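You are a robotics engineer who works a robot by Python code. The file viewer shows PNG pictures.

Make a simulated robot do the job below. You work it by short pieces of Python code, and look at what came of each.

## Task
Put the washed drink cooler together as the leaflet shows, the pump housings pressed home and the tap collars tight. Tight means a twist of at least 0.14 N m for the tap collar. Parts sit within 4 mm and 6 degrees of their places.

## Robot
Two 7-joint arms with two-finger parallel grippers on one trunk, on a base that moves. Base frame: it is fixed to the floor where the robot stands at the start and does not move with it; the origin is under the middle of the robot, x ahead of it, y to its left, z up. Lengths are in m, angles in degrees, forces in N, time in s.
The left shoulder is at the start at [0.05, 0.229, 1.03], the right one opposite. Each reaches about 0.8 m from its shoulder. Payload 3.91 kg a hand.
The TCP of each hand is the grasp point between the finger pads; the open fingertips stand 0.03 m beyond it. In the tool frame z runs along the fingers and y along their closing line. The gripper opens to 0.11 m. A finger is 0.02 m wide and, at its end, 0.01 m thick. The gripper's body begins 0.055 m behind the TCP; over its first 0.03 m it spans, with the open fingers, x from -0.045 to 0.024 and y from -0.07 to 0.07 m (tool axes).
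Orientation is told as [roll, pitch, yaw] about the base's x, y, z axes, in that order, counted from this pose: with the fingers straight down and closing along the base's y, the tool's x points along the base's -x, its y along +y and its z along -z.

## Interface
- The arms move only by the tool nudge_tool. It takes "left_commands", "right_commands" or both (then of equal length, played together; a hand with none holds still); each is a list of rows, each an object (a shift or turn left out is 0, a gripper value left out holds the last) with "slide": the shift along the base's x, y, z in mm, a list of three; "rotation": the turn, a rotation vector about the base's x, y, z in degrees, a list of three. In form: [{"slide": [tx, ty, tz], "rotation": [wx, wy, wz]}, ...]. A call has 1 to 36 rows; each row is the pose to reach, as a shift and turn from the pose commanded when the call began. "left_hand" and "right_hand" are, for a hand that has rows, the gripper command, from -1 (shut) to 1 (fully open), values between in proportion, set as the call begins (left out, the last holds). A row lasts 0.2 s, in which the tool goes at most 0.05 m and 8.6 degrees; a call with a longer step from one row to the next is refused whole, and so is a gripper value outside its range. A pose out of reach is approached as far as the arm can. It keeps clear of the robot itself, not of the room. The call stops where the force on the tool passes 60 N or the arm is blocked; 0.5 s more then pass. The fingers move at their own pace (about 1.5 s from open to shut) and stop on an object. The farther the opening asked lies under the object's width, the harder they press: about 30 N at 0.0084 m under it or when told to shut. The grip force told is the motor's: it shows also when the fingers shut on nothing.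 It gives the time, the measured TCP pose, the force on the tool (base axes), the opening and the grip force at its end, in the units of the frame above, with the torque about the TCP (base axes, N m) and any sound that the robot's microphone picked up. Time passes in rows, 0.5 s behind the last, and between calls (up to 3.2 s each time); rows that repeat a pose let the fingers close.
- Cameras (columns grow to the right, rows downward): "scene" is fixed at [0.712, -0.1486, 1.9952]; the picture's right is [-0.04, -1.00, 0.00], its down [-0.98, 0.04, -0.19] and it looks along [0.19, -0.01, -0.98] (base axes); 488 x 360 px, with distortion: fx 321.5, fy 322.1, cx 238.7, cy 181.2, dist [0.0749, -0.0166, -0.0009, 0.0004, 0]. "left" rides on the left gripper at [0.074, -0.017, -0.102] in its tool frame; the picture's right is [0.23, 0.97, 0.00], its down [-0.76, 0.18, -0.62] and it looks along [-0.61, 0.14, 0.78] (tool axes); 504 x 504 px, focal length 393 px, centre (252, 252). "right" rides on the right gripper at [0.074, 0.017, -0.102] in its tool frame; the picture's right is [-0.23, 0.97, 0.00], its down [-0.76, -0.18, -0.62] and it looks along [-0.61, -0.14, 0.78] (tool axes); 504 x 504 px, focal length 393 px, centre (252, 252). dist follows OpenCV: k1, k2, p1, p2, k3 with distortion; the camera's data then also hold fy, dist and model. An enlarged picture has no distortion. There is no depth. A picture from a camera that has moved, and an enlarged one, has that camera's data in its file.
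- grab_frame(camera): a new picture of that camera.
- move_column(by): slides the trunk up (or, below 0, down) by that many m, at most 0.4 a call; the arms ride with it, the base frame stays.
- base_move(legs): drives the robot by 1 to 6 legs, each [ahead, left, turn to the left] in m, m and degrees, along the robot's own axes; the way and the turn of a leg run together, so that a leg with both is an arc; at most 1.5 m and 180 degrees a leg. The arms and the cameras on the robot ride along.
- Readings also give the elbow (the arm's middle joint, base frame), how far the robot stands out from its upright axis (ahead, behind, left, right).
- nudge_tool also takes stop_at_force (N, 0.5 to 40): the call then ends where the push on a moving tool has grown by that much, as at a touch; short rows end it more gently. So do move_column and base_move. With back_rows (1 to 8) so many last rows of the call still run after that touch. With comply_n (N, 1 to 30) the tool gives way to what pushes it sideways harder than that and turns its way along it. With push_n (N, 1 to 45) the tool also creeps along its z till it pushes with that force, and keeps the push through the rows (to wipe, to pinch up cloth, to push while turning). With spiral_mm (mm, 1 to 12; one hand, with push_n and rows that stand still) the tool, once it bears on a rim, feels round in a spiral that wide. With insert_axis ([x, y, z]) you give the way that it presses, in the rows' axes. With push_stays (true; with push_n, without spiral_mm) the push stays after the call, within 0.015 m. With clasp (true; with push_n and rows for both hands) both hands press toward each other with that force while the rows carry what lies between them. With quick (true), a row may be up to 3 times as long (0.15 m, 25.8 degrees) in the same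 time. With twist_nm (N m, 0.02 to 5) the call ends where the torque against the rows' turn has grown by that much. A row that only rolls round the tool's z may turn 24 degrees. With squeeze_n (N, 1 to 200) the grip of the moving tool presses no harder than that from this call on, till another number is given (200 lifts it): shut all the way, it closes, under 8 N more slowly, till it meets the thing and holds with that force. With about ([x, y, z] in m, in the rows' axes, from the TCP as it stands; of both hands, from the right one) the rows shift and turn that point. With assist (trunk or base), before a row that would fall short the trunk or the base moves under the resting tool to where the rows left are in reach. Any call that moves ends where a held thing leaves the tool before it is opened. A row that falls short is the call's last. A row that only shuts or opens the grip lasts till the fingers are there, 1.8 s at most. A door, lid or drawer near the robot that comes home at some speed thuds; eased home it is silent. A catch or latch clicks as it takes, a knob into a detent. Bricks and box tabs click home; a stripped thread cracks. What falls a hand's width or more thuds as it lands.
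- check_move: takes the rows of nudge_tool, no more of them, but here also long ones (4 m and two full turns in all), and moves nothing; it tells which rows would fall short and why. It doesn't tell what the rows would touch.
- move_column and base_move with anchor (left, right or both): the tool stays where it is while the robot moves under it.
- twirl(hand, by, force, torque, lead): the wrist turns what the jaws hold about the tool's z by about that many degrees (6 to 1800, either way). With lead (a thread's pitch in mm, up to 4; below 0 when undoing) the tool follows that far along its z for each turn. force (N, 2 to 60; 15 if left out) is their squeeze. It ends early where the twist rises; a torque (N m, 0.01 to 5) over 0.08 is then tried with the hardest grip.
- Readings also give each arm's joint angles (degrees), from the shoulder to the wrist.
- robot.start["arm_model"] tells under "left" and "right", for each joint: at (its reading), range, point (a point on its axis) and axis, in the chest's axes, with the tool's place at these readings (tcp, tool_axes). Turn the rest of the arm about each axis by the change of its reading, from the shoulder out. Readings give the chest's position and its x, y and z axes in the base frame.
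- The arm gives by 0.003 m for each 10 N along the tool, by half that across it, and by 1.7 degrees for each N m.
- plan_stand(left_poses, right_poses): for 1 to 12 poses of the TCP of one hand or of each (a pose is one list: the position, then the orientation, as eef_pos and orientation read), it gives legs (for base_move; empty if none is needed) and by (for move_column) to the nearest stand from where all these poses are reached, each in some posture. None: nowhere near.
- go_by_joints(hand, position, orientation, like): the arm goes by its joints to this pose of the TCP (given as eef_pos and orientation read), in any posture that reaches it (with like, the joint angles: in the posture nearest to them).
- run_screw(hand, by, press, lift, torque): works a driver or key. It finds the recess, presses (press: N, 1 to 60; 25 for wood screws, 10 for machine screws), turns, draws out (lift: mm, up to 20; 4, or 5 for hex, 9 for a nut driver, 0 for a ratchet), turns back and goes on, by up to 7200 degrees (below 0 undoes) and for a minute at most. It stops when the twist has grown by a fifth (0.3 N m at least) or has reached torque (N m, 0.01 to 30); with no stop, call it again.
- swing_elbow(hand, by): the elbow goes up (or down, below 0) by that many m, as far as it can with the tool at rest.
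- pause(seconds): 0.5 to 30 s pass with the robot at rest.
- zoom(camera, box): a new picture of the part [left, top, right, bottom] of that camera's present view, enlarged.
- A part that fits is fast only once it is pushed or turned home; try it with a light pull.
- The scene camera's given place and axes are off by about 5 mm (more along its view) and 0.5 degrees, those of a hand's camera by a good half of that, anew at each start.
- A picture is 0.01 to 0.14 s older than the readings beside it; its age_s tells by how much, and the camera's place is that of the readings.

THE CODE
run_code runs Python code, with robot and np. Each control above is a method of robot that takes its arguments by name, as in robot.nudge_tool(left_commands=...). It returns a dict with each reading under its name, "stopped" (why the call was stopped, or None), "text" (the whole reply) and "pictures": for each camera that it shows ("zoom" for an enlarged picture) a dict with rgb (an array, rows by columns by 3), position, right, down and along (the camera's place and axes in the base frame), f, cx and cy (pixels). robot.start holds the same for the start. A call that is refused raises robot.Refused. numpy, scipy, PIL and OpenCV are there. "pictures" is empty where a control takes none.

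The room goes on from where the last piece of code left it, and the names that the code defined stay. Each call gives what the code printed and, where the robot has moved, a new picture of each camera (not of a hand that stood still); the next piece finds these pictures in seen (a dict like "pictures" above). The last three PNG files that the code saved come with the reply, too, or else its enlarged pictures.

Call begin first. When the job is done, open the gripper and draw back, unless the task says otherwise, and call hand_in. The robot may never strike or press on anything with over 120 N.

Request:
begin()

```text
The code runs in /workdir/runs/start0.
t: 0.0
left_eef_pos: [0.4726, 0.2484, 0.955]
left_orientation: [0.0, 0.0, 0.0]
left_contact_force: [0.3, 0.7, 0.0]
left_moment: [0.0, 0.02, 0.0]
left_gripper_width: 0.1098
left_grip_force: 0.0
left_joint angles: [84.4, 45.9, -61.0, 96.1, 88.5, -115.2, 48.8]
left_elbow: [0.2766, 0.4397, 1.0149]
right_eef_pos: [0.3822, -0.1661, 0.9335]
right_orientation: [0.0, 0.0, -0.1]
right_contact_force: [0.1, -0.7, 0.2]
right_moment: [0.04, -0.01, 0.0]
right_gripper_width: 0.1101
right_grip_force: 0.2
right_joint angles: [79.0, 41.6, -58.4, 117.6, -86.1, 115.2, -105.4]
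right_elbow: [0.2912, -0.4203, 0.9938]
trunk travel left (down, up): [-0.25, 0.253]
robot x, y, heading: [0.0012, -0.002, 0.1]
stands out: [0.52, 0.295, 0.512, 0.492]
chest position: [-0.0007, -0.0009, 1.0306]
chest axes: [[1.0, 0.0, 0.0], [0.0, 1.0, 0.0], [0.0, 0.0, 1.0]]
at 0 s; pictures: scene, right, left
```

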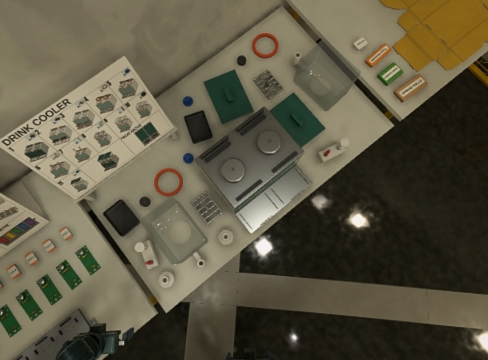

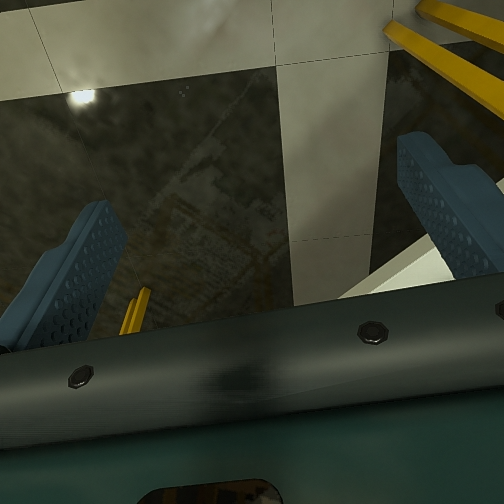

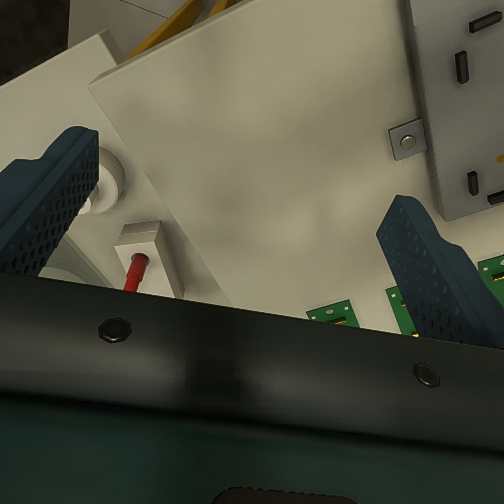

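```python
from PIL import Image
import cv2, json
def sv(p,name): Image.fromarray(np.asarray(p['rgb'] if isinstance(p,dict) else p).astype(np.uint8)).save(name)
r=robot.zoom(camera='scene',box=[0,50,180,210]); z=r['pictures']['zoom']; print(z['rgb'].shape,{k:v for k,v in z.items() if k!='rgb'}); sv(z,'a.png')
r=robot.zoom(camera='scene',box=[90,140,270,310]); sv(r['pictures']['zoom'],'b.png')
r=robot.zoom(camera='scene',box=[175,10,375,200]); sv(r['pictures']['zoom'],'c.png')
print(robot.start.keys()); print(robot.start['arm_model'])
```

```text
(360, 488, 3) {'position': array([ 0.712 , -0.1486,  1.9952]), 'right': array([-0.0436, -0.999 ,  0.    ]), 'down': array([-0.9801,  0.0428, -0.1937]), 'along': array([ 0.1935, -0.0085, -0.9811]), 'f': 733.2, 'cx': 551.7, 'cy': 294.1, 'age_s': 0.066}
dict_keys(['stopped', 'text', 't', 'left_eef_pos', 'left_orientation', 'left_contact_force', 'left_moment', 'left_gripper_width', 'left_grip_force', 'left_joint angles', 'left_elbow', 'right_eef_pos', 'right_orientation', 'right_contact_force', 'right_moment', 'right_gripper_width', 'right_grip_force', 'right_joint angles', 'right_elbow', 'trunk travel left (down, up)', 'robot x, y, heading', 'stands out', 'chest position', 'chest axes', 'pictures', 'arm_model'])
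{'left': {'at': [84.39, 45.94, -61.04, 96.1, 88.55, -115.17, 48.84], 'range': [[-66.0, 170.0], [-23.0, 147.0], [-147.0, 147.0], [2.0, 144.0], [-164.0, 164.0], [-115.0, 115.0], [-172.0, 172.0]], 'point': [[0.05, 0.1646, 0.0], [0.05, 0.229, 0.0], [0.1144, 0.2958, -0.0063], [0.278, 0.4396, -0.0127], [0.3504, 0.3872, 0.0277], [0.4719, 0.2482, 0.1145], [0.4719, 0.2482, 0.0595]], 'axis': [[0.0, -1.0, 0.0], [0.0977, 0.0, 0.9952], [-0.6921, -0.7186, 0.0679], [0.2607, -0.3367, -0.9048], [-0.5957, 0.6814, -0.4252], [-0.7529, -0.6582, 0.0], [0.0, 0.0, 1.0]], 'slides': [False, False, False, False, False, False, False], 'tcp': [0.4719, 0.2482, -0.0755], 'tool_axes': [[-1.0, -0.0001, 0.0], [-0.0001, 1.0, 0.0], [0.0, 0.0, -1.0]]}, 'right': {'at': [79.0, 41.64, -58.42, 117.62, -86.1, 115.16, -105.42], 'range': [[-66.0, 170.0], [-23.0, 147.0], [-147.0, 147.0], [2.0, 144.0], [-164.0, 164.0], [-115.0, 115.0], [-172.0, 172.0]], 'point': [[0.05, -0.1646, 0.0], [0.05, -0.229, 0.0], [0.1182, -0.2908, -0.0133], [0.2905, -0.4222, -0.0361], [0.3327, -0.3444, 0.006], [0.3818, -0.1665, 0.0929], [0.3819, -0.1664, 0.0379]], 'axis': [[0.0, -1.0, 0.0], [-0.1909, 0.0, -0.9816], [0.7336, -0.6644, -0.1426], [-0.179, -0.3914, 0.9026], [0.2407, 0.8721, 0.4259], [-0.9639, 0.2662, -0.0003], [0.0006, 0.0007, -1.0]], 'slides': [False, False, False, False, False, False, False], 'tcp': [0.3819, -0.1663, -0.0971], 'tool_axes': [[-1.0, 0.0004, -0.0006], [0.0004, 1.0, 0.0007], [0.0006, 0.0007, -1.0]]}}
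at 0 s; pictures: a.png, b.png, c.png
```

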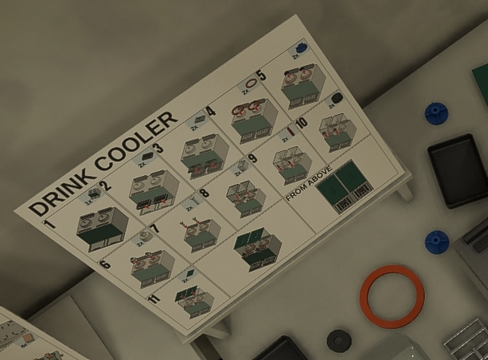

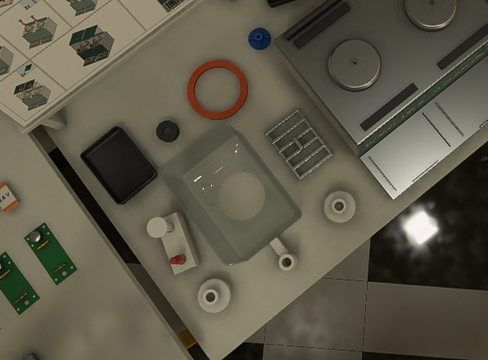

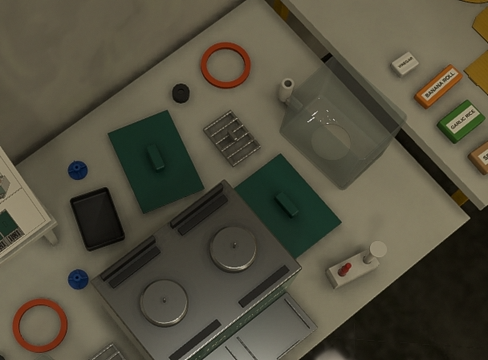

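```python
def mosaic(cam,box,S=6,tw=None,th=None,W=488,H=360):
    # returns undistorted pinhole picture
    x0,y0,x1,y1=box
    tw=W/S; th=H/S
    tiles=[]
    ys=np.arange(y0,y1,th*0.9); xs=np.arange(x0,x1,tw*0.9)
    for y in ys:
        for x in xs:
            xx=min(x,W-tw); yy=min(y,H-th)
            z=robot.zoom(camera=cam,box=[float(xx),float(yy),float(xx+tw),float(yy+th)])['pictures']['zoom']
            tiles.append(z)
    return tiles
def compose(tiles,f=None):
    f=f or tiles[0]['f']
    # normalised extents
    ex=[]
    for z in tiles:
        h,w=z['rgb'].shape[:2]
        ex.append([(-z['cx'])/z['f'],(-z['cy'])/z['f'],(w-z['cx'])/z['f'],(h-z['cy'])/z['f']])
    ex=np.array(ex); u0,v0=ex[:,0].min(),ex[:,1].min(); u1,v1=ex[:,2].max(),ex[:,3].max()
    Wd=int((u1-u0)*f); Hd=int((v1-v0)*f)
    out=np.zeros((Hd,Wd,3),np.uint8)
    cx=-u0*f; cy=-v0*f
    for z in tiles:
        s=f/z['f']
        M=np.array([[s,0,cx-s*z['cx']],[0,s,cy-s*z['cy']]])
        w=cv2.warpAffine(z['rgb'].astype(np.uint8),M,(Wd,Hd),flags=cv2.INTER_CUBIC)
        m0=np.zeros(z['rgb'].shape[:2],np.uint8); m0[2:-2,2:-2]=255
        m=cv2.warpAffine(m0,M,(Wd,Hd),flags=cv2.INTER_NEAREST)>0
        out[m]=w[m]
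    d={k:tiles[0][k] for k in ['position','right','down','along']}
    d.update(rgb=out,f=f,cx=cx,cy=cy)
    return d
import time
t0=time.time()
T=mosaic('scene',[0,50,180,200]); print(len(T),time.time()-t0,[ (round(t['f'])) for t in T])
L=compose(T); print(L['rgb'].shape)
im=Image.fromarray(L['rgb']).rotate(-32,expand=True,resample=Image.BICUBIC); im.save('a.png'); print(im.size)
```

```text
9 5.3803722858428955 [1958, 1952, 1948, 1960, 1942, 1939, 1963, 1942, 1932]
(1012, 1352, 3)
(1684, 1576)
at 0 s; pictures: a.png
```

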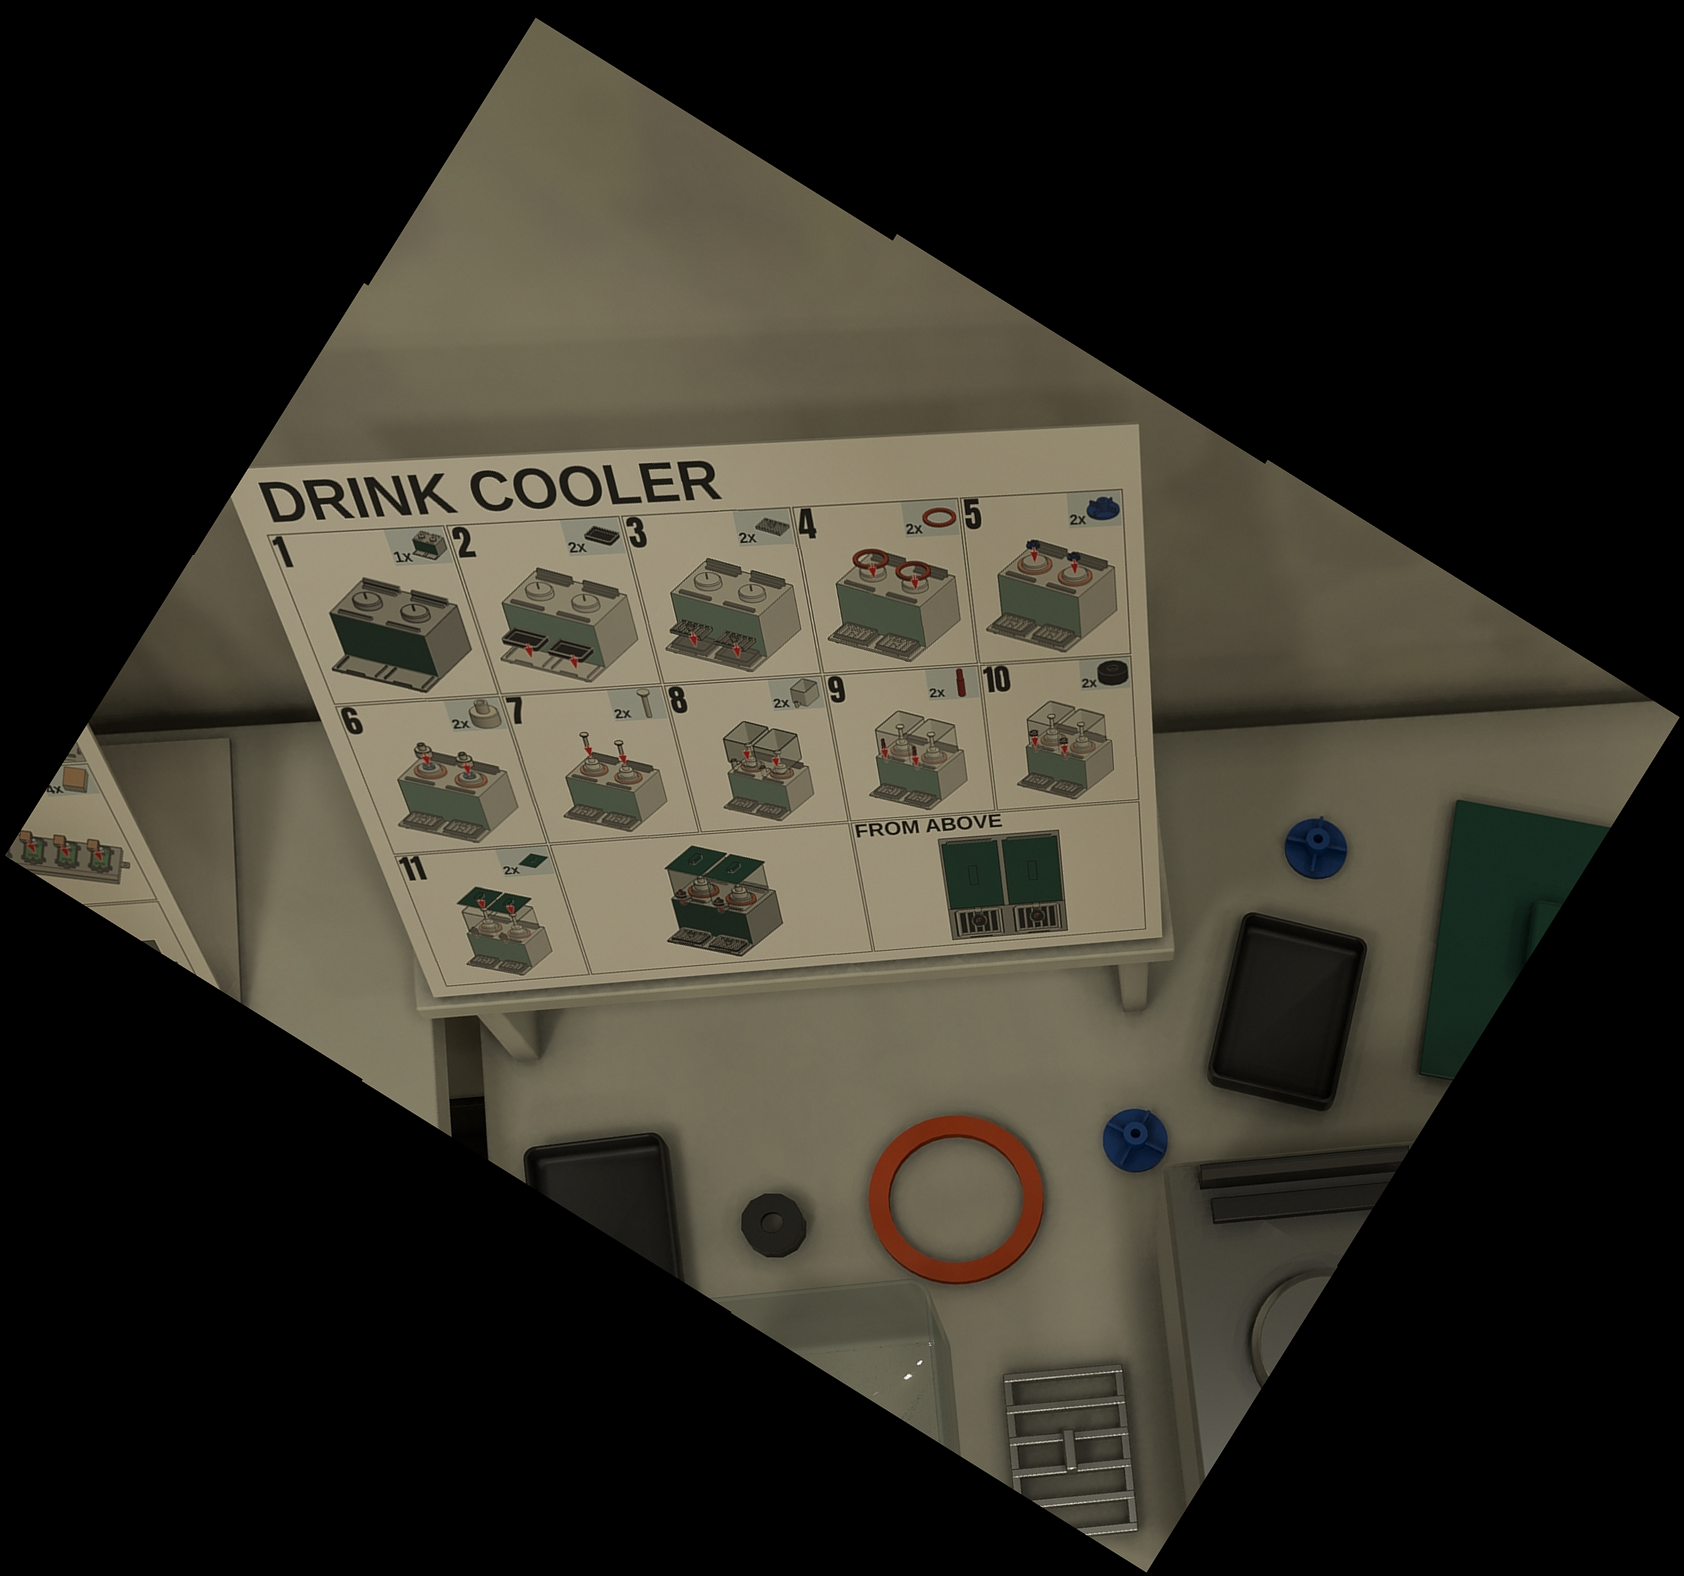

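```python
im=Image.fromarray(L['rgb']).rotate(-32,expand=True,resample=Image.BICUBIC)
src=np.float32([[268,535],[1122,490],[1146,929],[446,985]]); dst=np.float32([[0,0],[2000,0],[2000,1250],[0,1250]])
w=cv2.warpPerspective(np.array(im),cv2.getPerspectiveTransform(src,dst),(2000,1250),flags=cv2.INTER_CUBIC)
sv(np.clip(w*1.5,0,255),'a.png')
T=mosaic('scene',[80,0,390,315]); print(len(T))
S0=compose(T,f=1940); print(S0['rgb'].shape)
im=Image.fromarray(np.clip(S0['rgb']*1.4,0,255).astype(np.uint8)).rotate(-38,expand=True,resample=Image.BICUBIC); print(im.size)
im.save('b.png')
```

```text
30
(1958, 2219, 3)
(2955, 2910)
at 0 s; pictures: a.png
```

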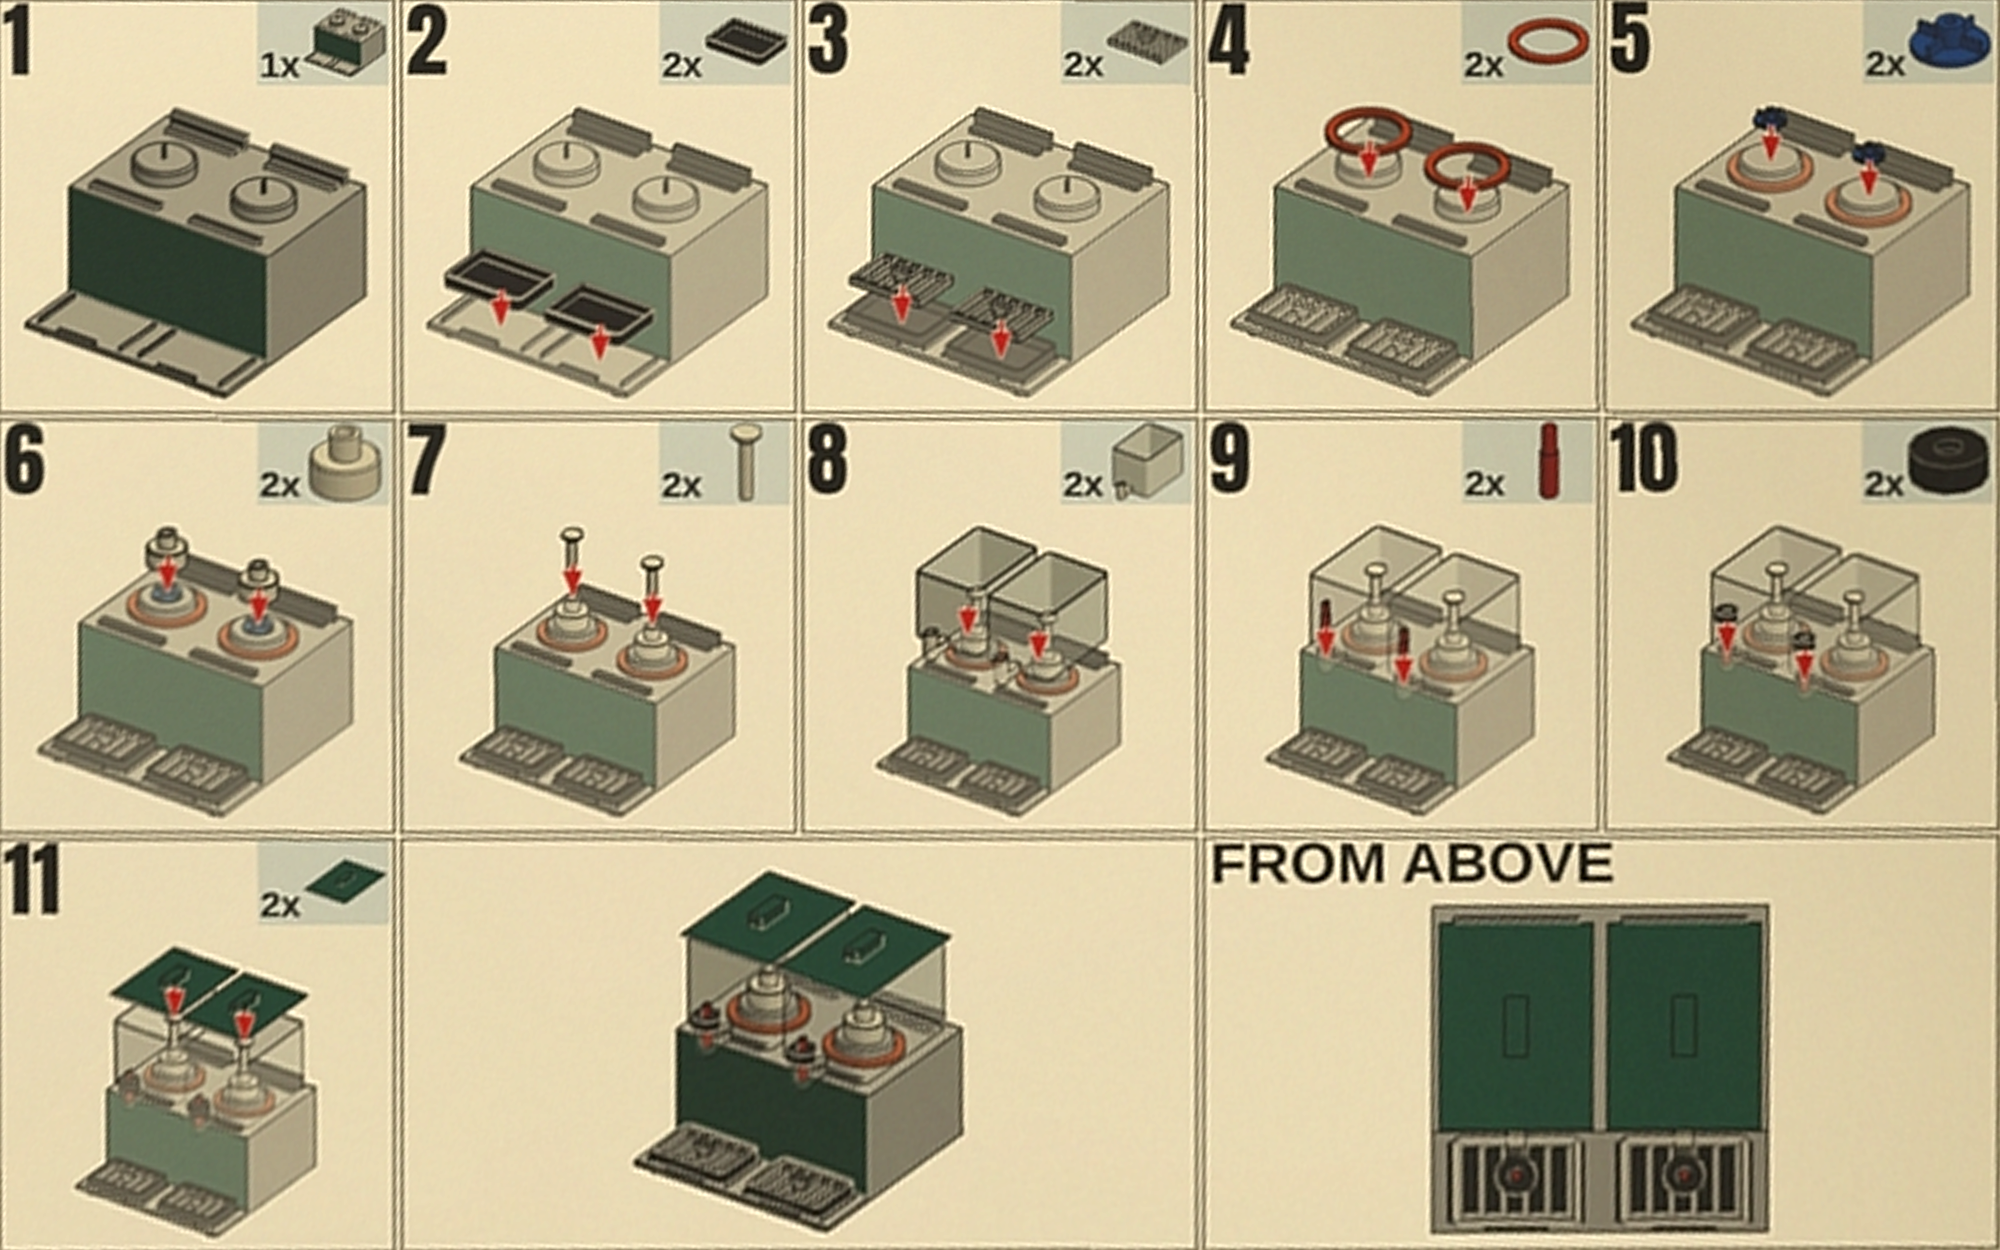

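```python
im=Image.fromarray(np.clip(S0['rgb']*1.4,0,255).astype(np.uint8)).rotate(-38,expand=True,resample=Image.BICUBIC)
im.crop((300,950,1600,2050)).save('a.png'); im.crop((1300,900,2650,2050)).save('b.png')
```

```text
at 0 s; pictures: a.png, b.png
```

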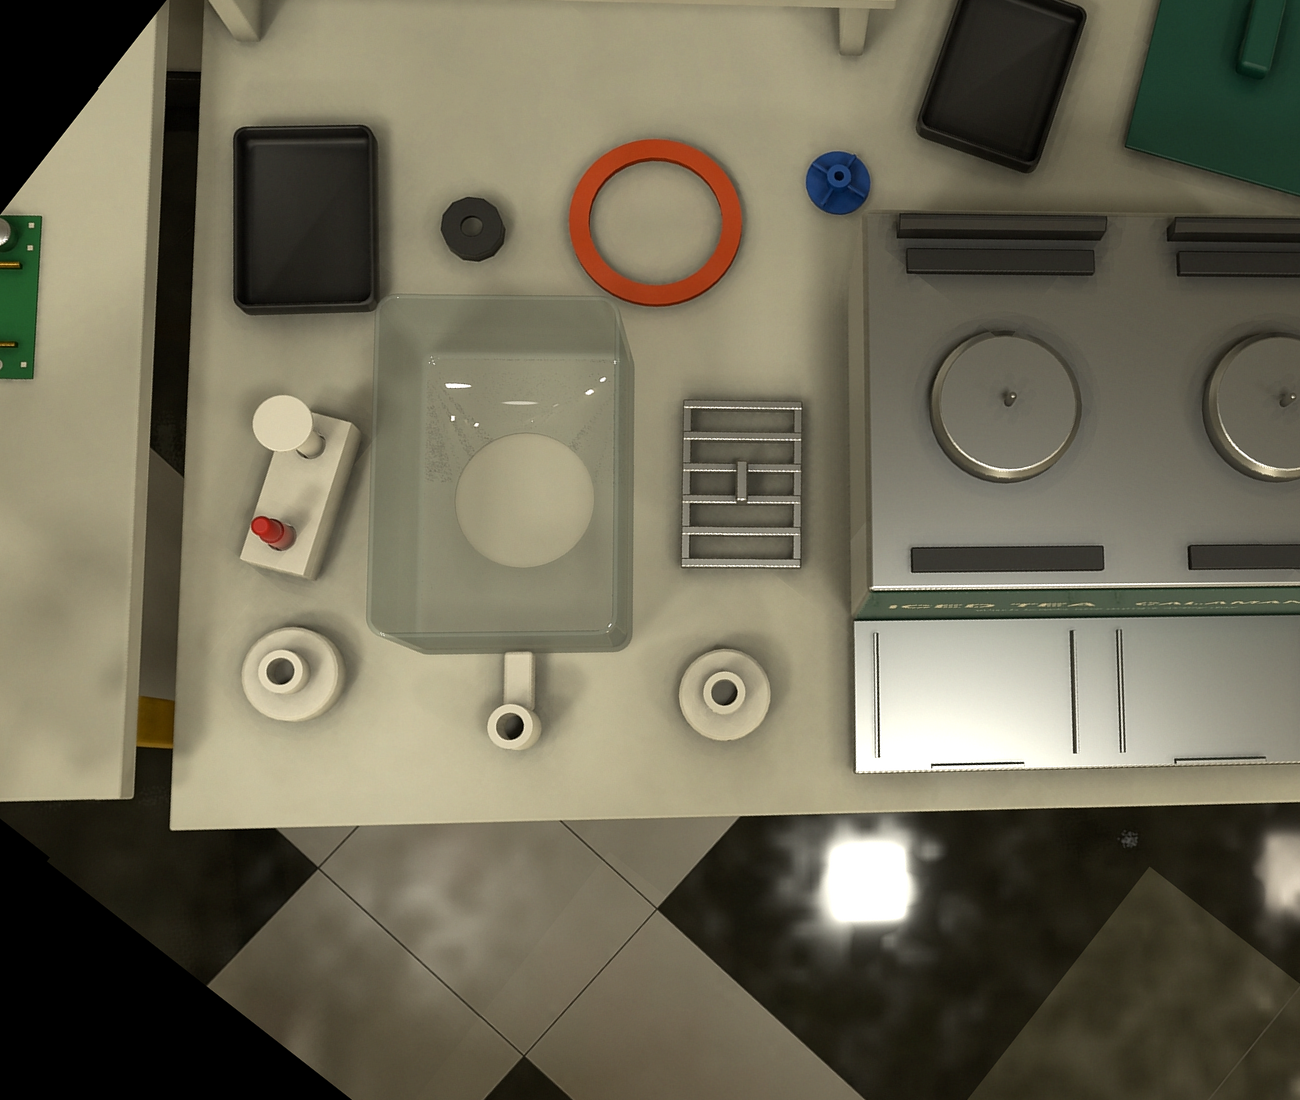

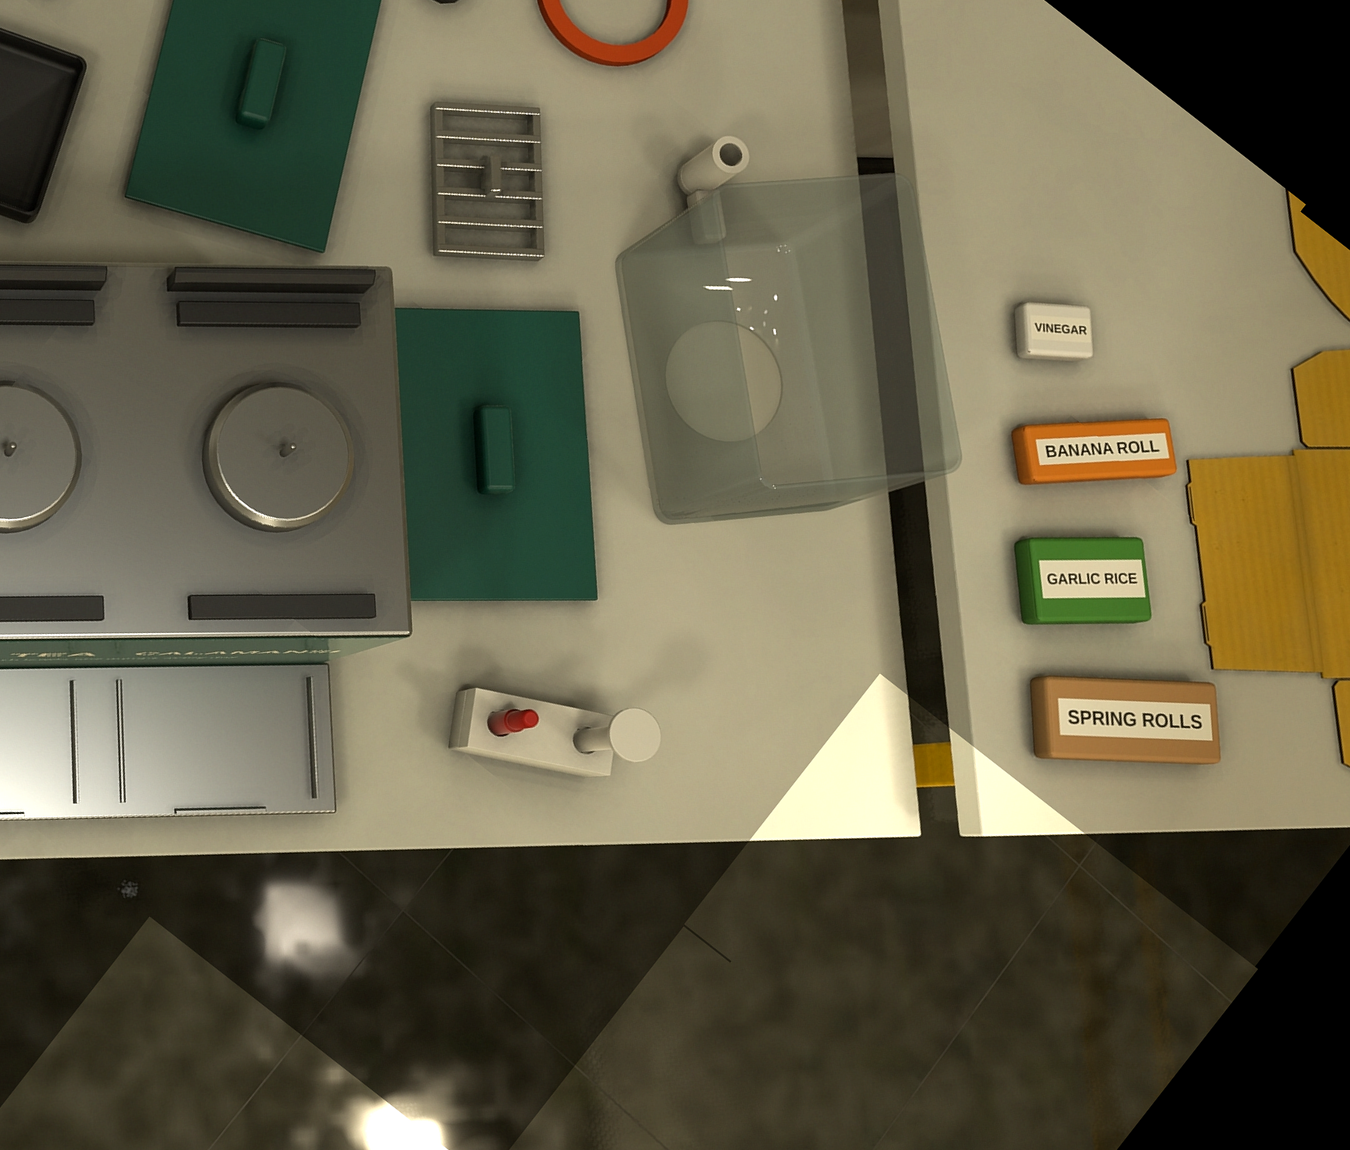

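```python
from scipy.spatial.transform import Rotation as Rot
np.set_printoptions(precision=4,suppress=True,linewidth=150)
def ray(p,u,v):
    if 'dist' in p and p['dist'] is not None:
        K=np.array([[p['f'],0,p['cx']],[0,p.get('fy',p['f']),p['cy']],[0,0,1]])
        x,y=cv2.undistortPoints(np.array([[[u,v]]],float),K,np.array(p['dist'],float))[0,0]
    else:
        x=(u-p['cx'])/p['f']; y=(v-p['cy'])/p['f']
    d=np.array(p['along'])+x*np.array(p['right'])+y*np.array(p['down'])
    return np.array(p['position'],float), d/np.linalg.norm(d)
def onz(p,u,v,z):
    o,d=ray(p,u,v); return o+d*(z-o[2])/d[2]
def tri(*obs):
    A=np.zeros((3,3)); b=np.zeros(3); R=[]
    for p,u,v in obs:
        o,d=ray(p,u,v); M=np.eye(3)-np.outer(d,d); A+=M; b+=M@o; R.append((o,M))
    x=np.linalg.solve(A,b); return x,[round(float(np.linalg.norm(M@(x-o))),4) for o,M in R]
def proj(p,X):
    d=np.array(X)-p['position']; z=d@p['along']
    return np.stack([p['cx']+p['f']*(d@p['right'])/z,p['cy']+p['f']*(d@p['down'])/z],-1)
P=robot.start['pictures']; print({k:v for k,v in P['scene'].items() if k!='rgb'}); print({k:v for k,v in P['left'].items() if k!='rgb'})
print(tri((P['scene'],165,314),(P['left'],103,30)))
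print(tri((P['scene'],157,313),(P['left'],89,84)))
def unrot(u,v,ox,oy,S=S0,ang=-38):
    H,W=S['rgb'].shape[:2]; a=np.radians(-ang)
    x=u+ox-2955/2; y=v+oy-2910/2
    return np.cos(a)*x+np.sin(a)*y+W/2, -np.sin(a)*x+np.cos(a)*y+H/2
A_=lambda u,v:unrot(u,v,300,950); B_=lambda u,v:unrot(u,v,1300,900)
print(tri((S0,*A_(171,830)),(P['left'],103,30)))
print(tri((S0,*A_(133,797)),(P['left'],89,84)))
print(tri((S0,*A_(240,558)),(P['left'],115,244)),tri((S0,*A_(305,575)),(P['left'],115,244)))
```

```text
{'position': array([ 0.712 , -0.1486,  1.9952]), 'right': array([-0.0436, -0.999 ,  0.    ]), 'down': array([-0.9801,  0.0428, -0.1937]), 'along': array([ 0.1935, -0.0085, -0.9811]), 'f': 321.5, 'cx': 238.7, 'cy': 181.2, 'fy': 322.1, 'dist': array([ 0.0749, -0.0166, -0.0009,  0.0004,  0.    ]), 'model': 'radial', 'age_s': 0.066}
{'position': array([0.399 , 0.2308, 1.0568]), 'right': array([-0.2266,  0.974 ,  0.0006]), 'down': array([0.7617, 0.1767, 0.6233]), 'along': array([ 0.607 ,  0.1418, -0.782 ]), 'f': 392.6, 'cx': 252.0, 'cy': 252.0, 'age_s': 0.038}
(array([0.477 , 0.1337, 0.72  ]), [0.0002, 0.0002])
(array([0.4946, 0.1454, 0.7908]), [0.0006, 0.0006])
(array([0.4788, 0.1309, 0.7113]), [0.0001, 0.0001])
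(array([0.4953, 0.1439, 0.7874]), [0.0001, 0.0001])
(array([0.6357, 0.1717, 0.7858]), [0.0122, 0.0122]) (array([0.6542, 0.1537, 0.754 ]), [0.0004, 0.0004])
at 0 s; pictures: none, as the robot has not moved
```

```python
zt=0.713
c0=onz(S0,*A_(171,830),zt); c1=onz(S0,*B_(920,836),zt); print(c0,c1,np.linalg.norm(c1-c0))
e=(c1-c0)/np.linalg.norm(c1-c0); 
th=np.degrees(np.arctan2(e[0],-e[1])); print('heading',th)
# table frame: X into the table, Y to the left
def mkframe(o,th):
    R=Rot.from_euler('z',th,degrees=True).as_matrix(); return np.array(o),R
TO,TR=mkframe([*((c0+c1)/2)[:2],0],th)
def toT(p): return (np.array(p)-TO)@TR
def toB(p): return TO+np.array(p)@TR.T
print(TO)
def topview(p,z,xr,yr,res=0.0006):
    xs=np.arange(xr[1],xr[0],-res); ys=np.arange(yr[1],yr[0],-res)
    Y,X=np.meshgrid(ys,xs); Pt=toB(np.stack([X,Y,np.full_like(X,z)],-1))
    uv=proj(p,Pt).astype(np.float32)
    im=cv2.remap(p['rgb'].astype(np.uint8),uv[...,0],uv[...,1],cv2.INTER_CUBIC)
    return im,xs,ys
def gridon(im,xs,ys,step=0.05,gain=1.4):
    im=np.clip(im*gain,0,255).astype(np.uint8).copy(); res=xs[0]-xs[1]
    for x in np.arange(np.ceil(xs[-1]/step)*step,xs[0],step):
        v=int(round((xs[0]-x)/res)); cv2.line(im,(0,v),(12,v),(255,255,0),1); cv2.putText(im,f'{x:.3f}',(14,v+4),0,0.4,(255,255,0),1)
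        for y in np.arange(np.ceil(ys[-1]/step)*step,ys[0],step):
            u=int(round((ys[0]-y)/res)); cv2.drawMarker(im,(u,v),(0,255,255),cv2.MARKER_CROSS,5,1)
    for y in np.arange(np.ceil(ys[-1]/step)*step,ys[0],step):
        u=int(round((ys[0]-y)/res)); cv2.line(im,(u,0),(u,12),(255,255,0),1); cv2.putText(im,f'{y:.3f}',(u-20,25),0,0.4,(255,255,0),1)
    return im
sv(gridon(*topview(S0,zt,(-0.05,0.72),(-0.65,0.65),0.0007)),'a.png')
print(toT(P['scene']['position']), toT([0,0,0]))
```

```text
[0.479  0.1305 0.713 ] [ 1.1699 -0.8107  0.713 ] 1.1675746014357866
heading 36.28000714478511
[ 0.8245 -0.3401  0.    ]
[0.0227 0.2209 1.9952] [-0.4634  0.762   0.    ]
at 0 s; pictures: a.png
```

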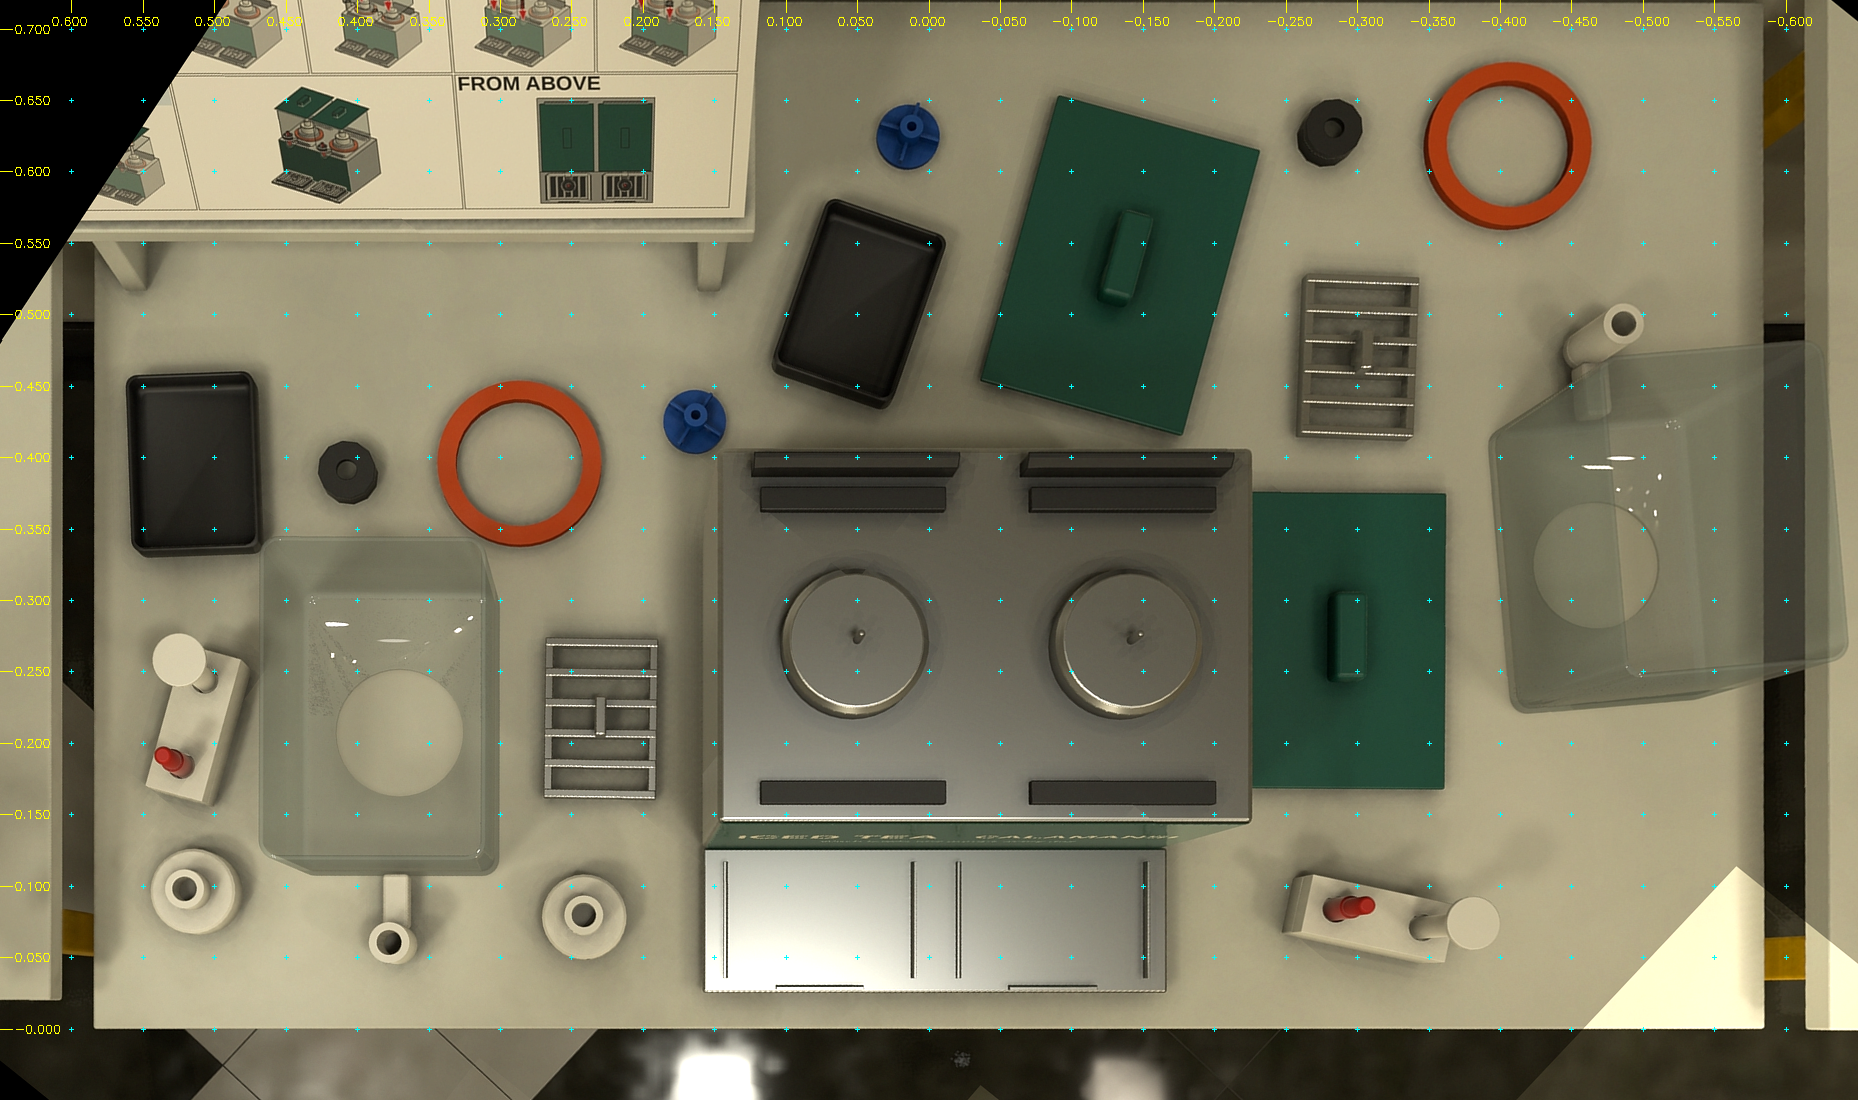

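```python
ST={}
def upd(r):
    ST.update({k:v for k,v in r.items() if k not in('pictures',)}); return r
r=upd(robot.move_column(by=0.2)); print(r['text'])
def baseT():
    x,y,h=ST['robot x, y, heading']; p=toT([x,y,0]); return np.array([p[0],p[1],h-th])
def leg_to(X,Y,H):
    # straight shift in the present heading
    x,y,h=baseT(); a=np.radians(h); d=np.array([X-x,Y-y]); 
    return [float(np.cos(a)*d[0]+np.sin(a)*d[1]),float(-np.sin(a)*d[0]+np.cos(a)*d[1]),0.0]
r=upd(robot.base_move(legs=[leg_to(-0.55,0.35,0)])); print(r['stopped'],baseT())
r=upd(robot.base_move(legs=[[0,0,float(-baseT()[2])]])); print(r['stopped'],baseT())
r=upd(robot.base_move(legs=[leg_to(-0.5,0.0,0)])); print(r['text'],baseT())
```

```text
t: 3.3
left_eef_pos: [0.4719, 0.2471, 1.1535]
left_orientation: [0.0, 0.0, 0.0]
left_contact_force: [0.3, 0.7, 0.5]
left_moment: [0.02, 0.01, 0.01]
left_gripper_width: 0.1098
left_grip_force: 0.0
left_joint angles: [85.0, 46.0, -61.5, 95.9, 88.9, -115.1, 48.9]
left_elbow: [0.2805, 0.4412, 1.2185]
right_eef_pos: [0.383, -0.1662, 1.1334]
right_orientation: [0.0, 0.0, -0.1]
right_contact_force: [0.1, -0.7, 0.5]
right_moment: [0.0, 0.01, 0.01]
right_gripper_width: 0.1101
right_grip_force: 0.0
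right_joint angles: [79.7, 41.7, -58.8, 117.5, -85.6, 115.0, -105.4]
right_elbow: [0.2895, -0.4221, 1.1944]
trunk travel left (down, up): [-0.45, 0.053]
robot x, y, heading: [0.0012, -0.002, 0.1]
stands out: [0.52, 0.295, 0.512, 0.492]
chest position: [0.0004, 0.0005, 1.2272]
chest axes: [[1.0, 0.0, -0.0002], [0.0, 1.0, 0.0], [0.0002, 0.0, 1.0]]
None [ -0.5489   0.3512 -35.98  ]
None [-0.55    0.3565 -0.28  ]
t: 13.2
left_eef_pos: [0.6567, -0.1593, 1.1546]
left_orientation: [0.0, 0.0, 36.3]
left_contact_force: [-0.3, -0.6, -0.5]
left_moment: [-0.04, 0.01, 0.0]
left_gripper_width: 0.1098
left_grip_force: 0.1
left_joint angles: [85.1, 45.9, -61.5, 95.9, 89.0, -115.2, 48.9]
left_elbow: [0.3871, -0.1198, 1.2193]
right_eef_pos: [0.8294, -0.5459, 1.132]
right_orientation: [0.0, 0.1, 36.1]
right_contact_force: [-0.4, -0.4, -1.0]
right_moment: [-0.02, 0.01, -0.01]
right_gripper_width: 0.1101
right_grip_force: 0.0
right_joint angles: [79.7, 41.7, -58.7, 117.4, -85.6, 115.1, -105.4]
right_elbow: [0.9083, -0.8053, 1.1972]
trunk travel left (down, up): [-0.447, 0.056]
robot x, y, heading: [0.423, -0.6387, 35.9]
stands out: [0.52, 0.295, 0.512, 0.493]
chest position: [0.4224, -0.6366, 1.2273]
chest axes: [[0.8072, 0.5902, -0.0001], [-0.5902, 0.8072, 0.0003], [0.0003, -0.0002, 1.0]] [-0.5003 -0.0031 -0.38  ]
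at 13 s; pictures: scene, right, left
```

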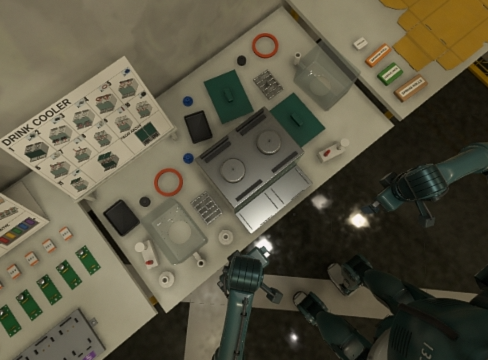

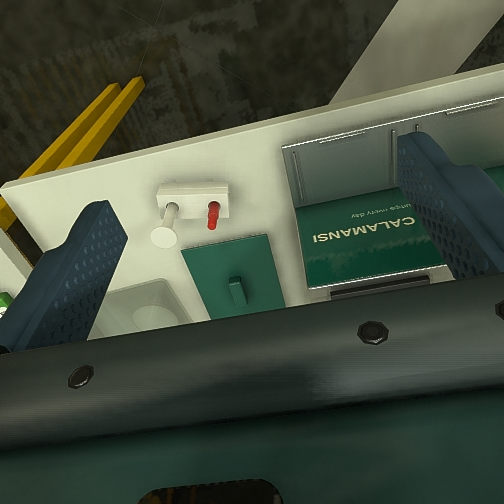

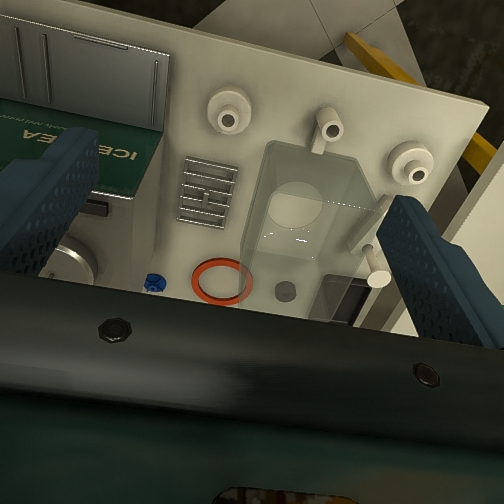

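```python
z=robot.zoom(camera='scene',box=[200,150,488,360])['pictures']['zoom']; sv(cv2.resize(np.clip(z['rgb']*1.8,0,255).astype(np.uint8),None,fx=2,fy=2,interpolation=cv2.INTER_CUBIC),'a.png')
R0=np.diag([-1.,1.,-1.])
def Rbase(h):  # tool axes (columns) in base
    return Rot.from_euler('xyz',ST[h+'_orientation'],degrees=True).as_matrix()@R0
def pT(h): return toT(ST[h+'_eef_pos'])
def RT(h): return TR.T@Rbase(h)
def ori(yaw=0,tilt=0,tdir=None):
    # table-frame tool axes: yaw about z, fingers lean by tilt toward azimuth tdir
    R=Rot.from_euler('z',yaw,degrees=True).as_matrix()@R0
    if tilt:
        a=np.radians(yaw if tdir is None else tdir)
        R=Rot.from_rotvec(np.radians(tilt)*np.array([np.sin(a),-np.cos(a),0])).as_matrix()@R
    return R
def rpyB(R): return Rot.from_matrix(TR@R@R0.T).as_euler('xyz',degrees=True)
def poseB(p,R): return [float(v) for v in (*toB(p),*rpyB(R))]
print(pT('left'),RT('left'),ori(0,30)[:,2])
for h,y in(('left',0.229),('right',-0.229)):
  for X in (0.3,0.45,0.62):
    for tilt in (0,25,45):
        r=robot.plan_stand(**{h+'_poses':[poseB([X,y,0.73],ori(0,tilt))]}); print(h,X,tilt,{k:v for k,v in r.items() if k not in('pictures','text')} if X==0.3 and tilt==0 else (r.get('legs'),r.get('by')))
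  break
print(r['text'])
```

```text
[-0.0282  0.245   1.1546] [[-1.     -0.0003  0.    ]
 [-0.0003  1.      0.    ]
 [ 0.      0.     -1.    ]] [ 0.5    0.    -0.866]
left 0.3 0 {'stopped': None, 'legs': [[0.3, 0.0, 0.0]], 'by': -0.2}
left 0.3 25 ([[0.225, 0.0, 0.0]], -0.2)
left 0.3 45 ([[0.225, 0.0, 0.0]], -0.1)
left 0.45 0 ([[0.3, 0.075, 0.0], [0.0, 0.0, -30.0]], -0.3)
left 0.45 25 ([[0.375, 0.0, 0.0]], -0.2)
left 0.45 45 ([[0.3, 0.0, 0.0]], -0.2)
left 0.62 0 (None, None)
left 0.62 25 ([[0.3, 0.15, 0.0], [0.0, 0.0, -60.0]], -0.4)
left 0.62 45 ([[0.3, 0.075, 0.0], [0.0, 0.0, -60.0]], -0.4)
legs: [[0.3, 0.075, 0.0], [0.0, 0.0, -60.0]]
by: -0.4
at 13 s; pictures: scene, a.png
```

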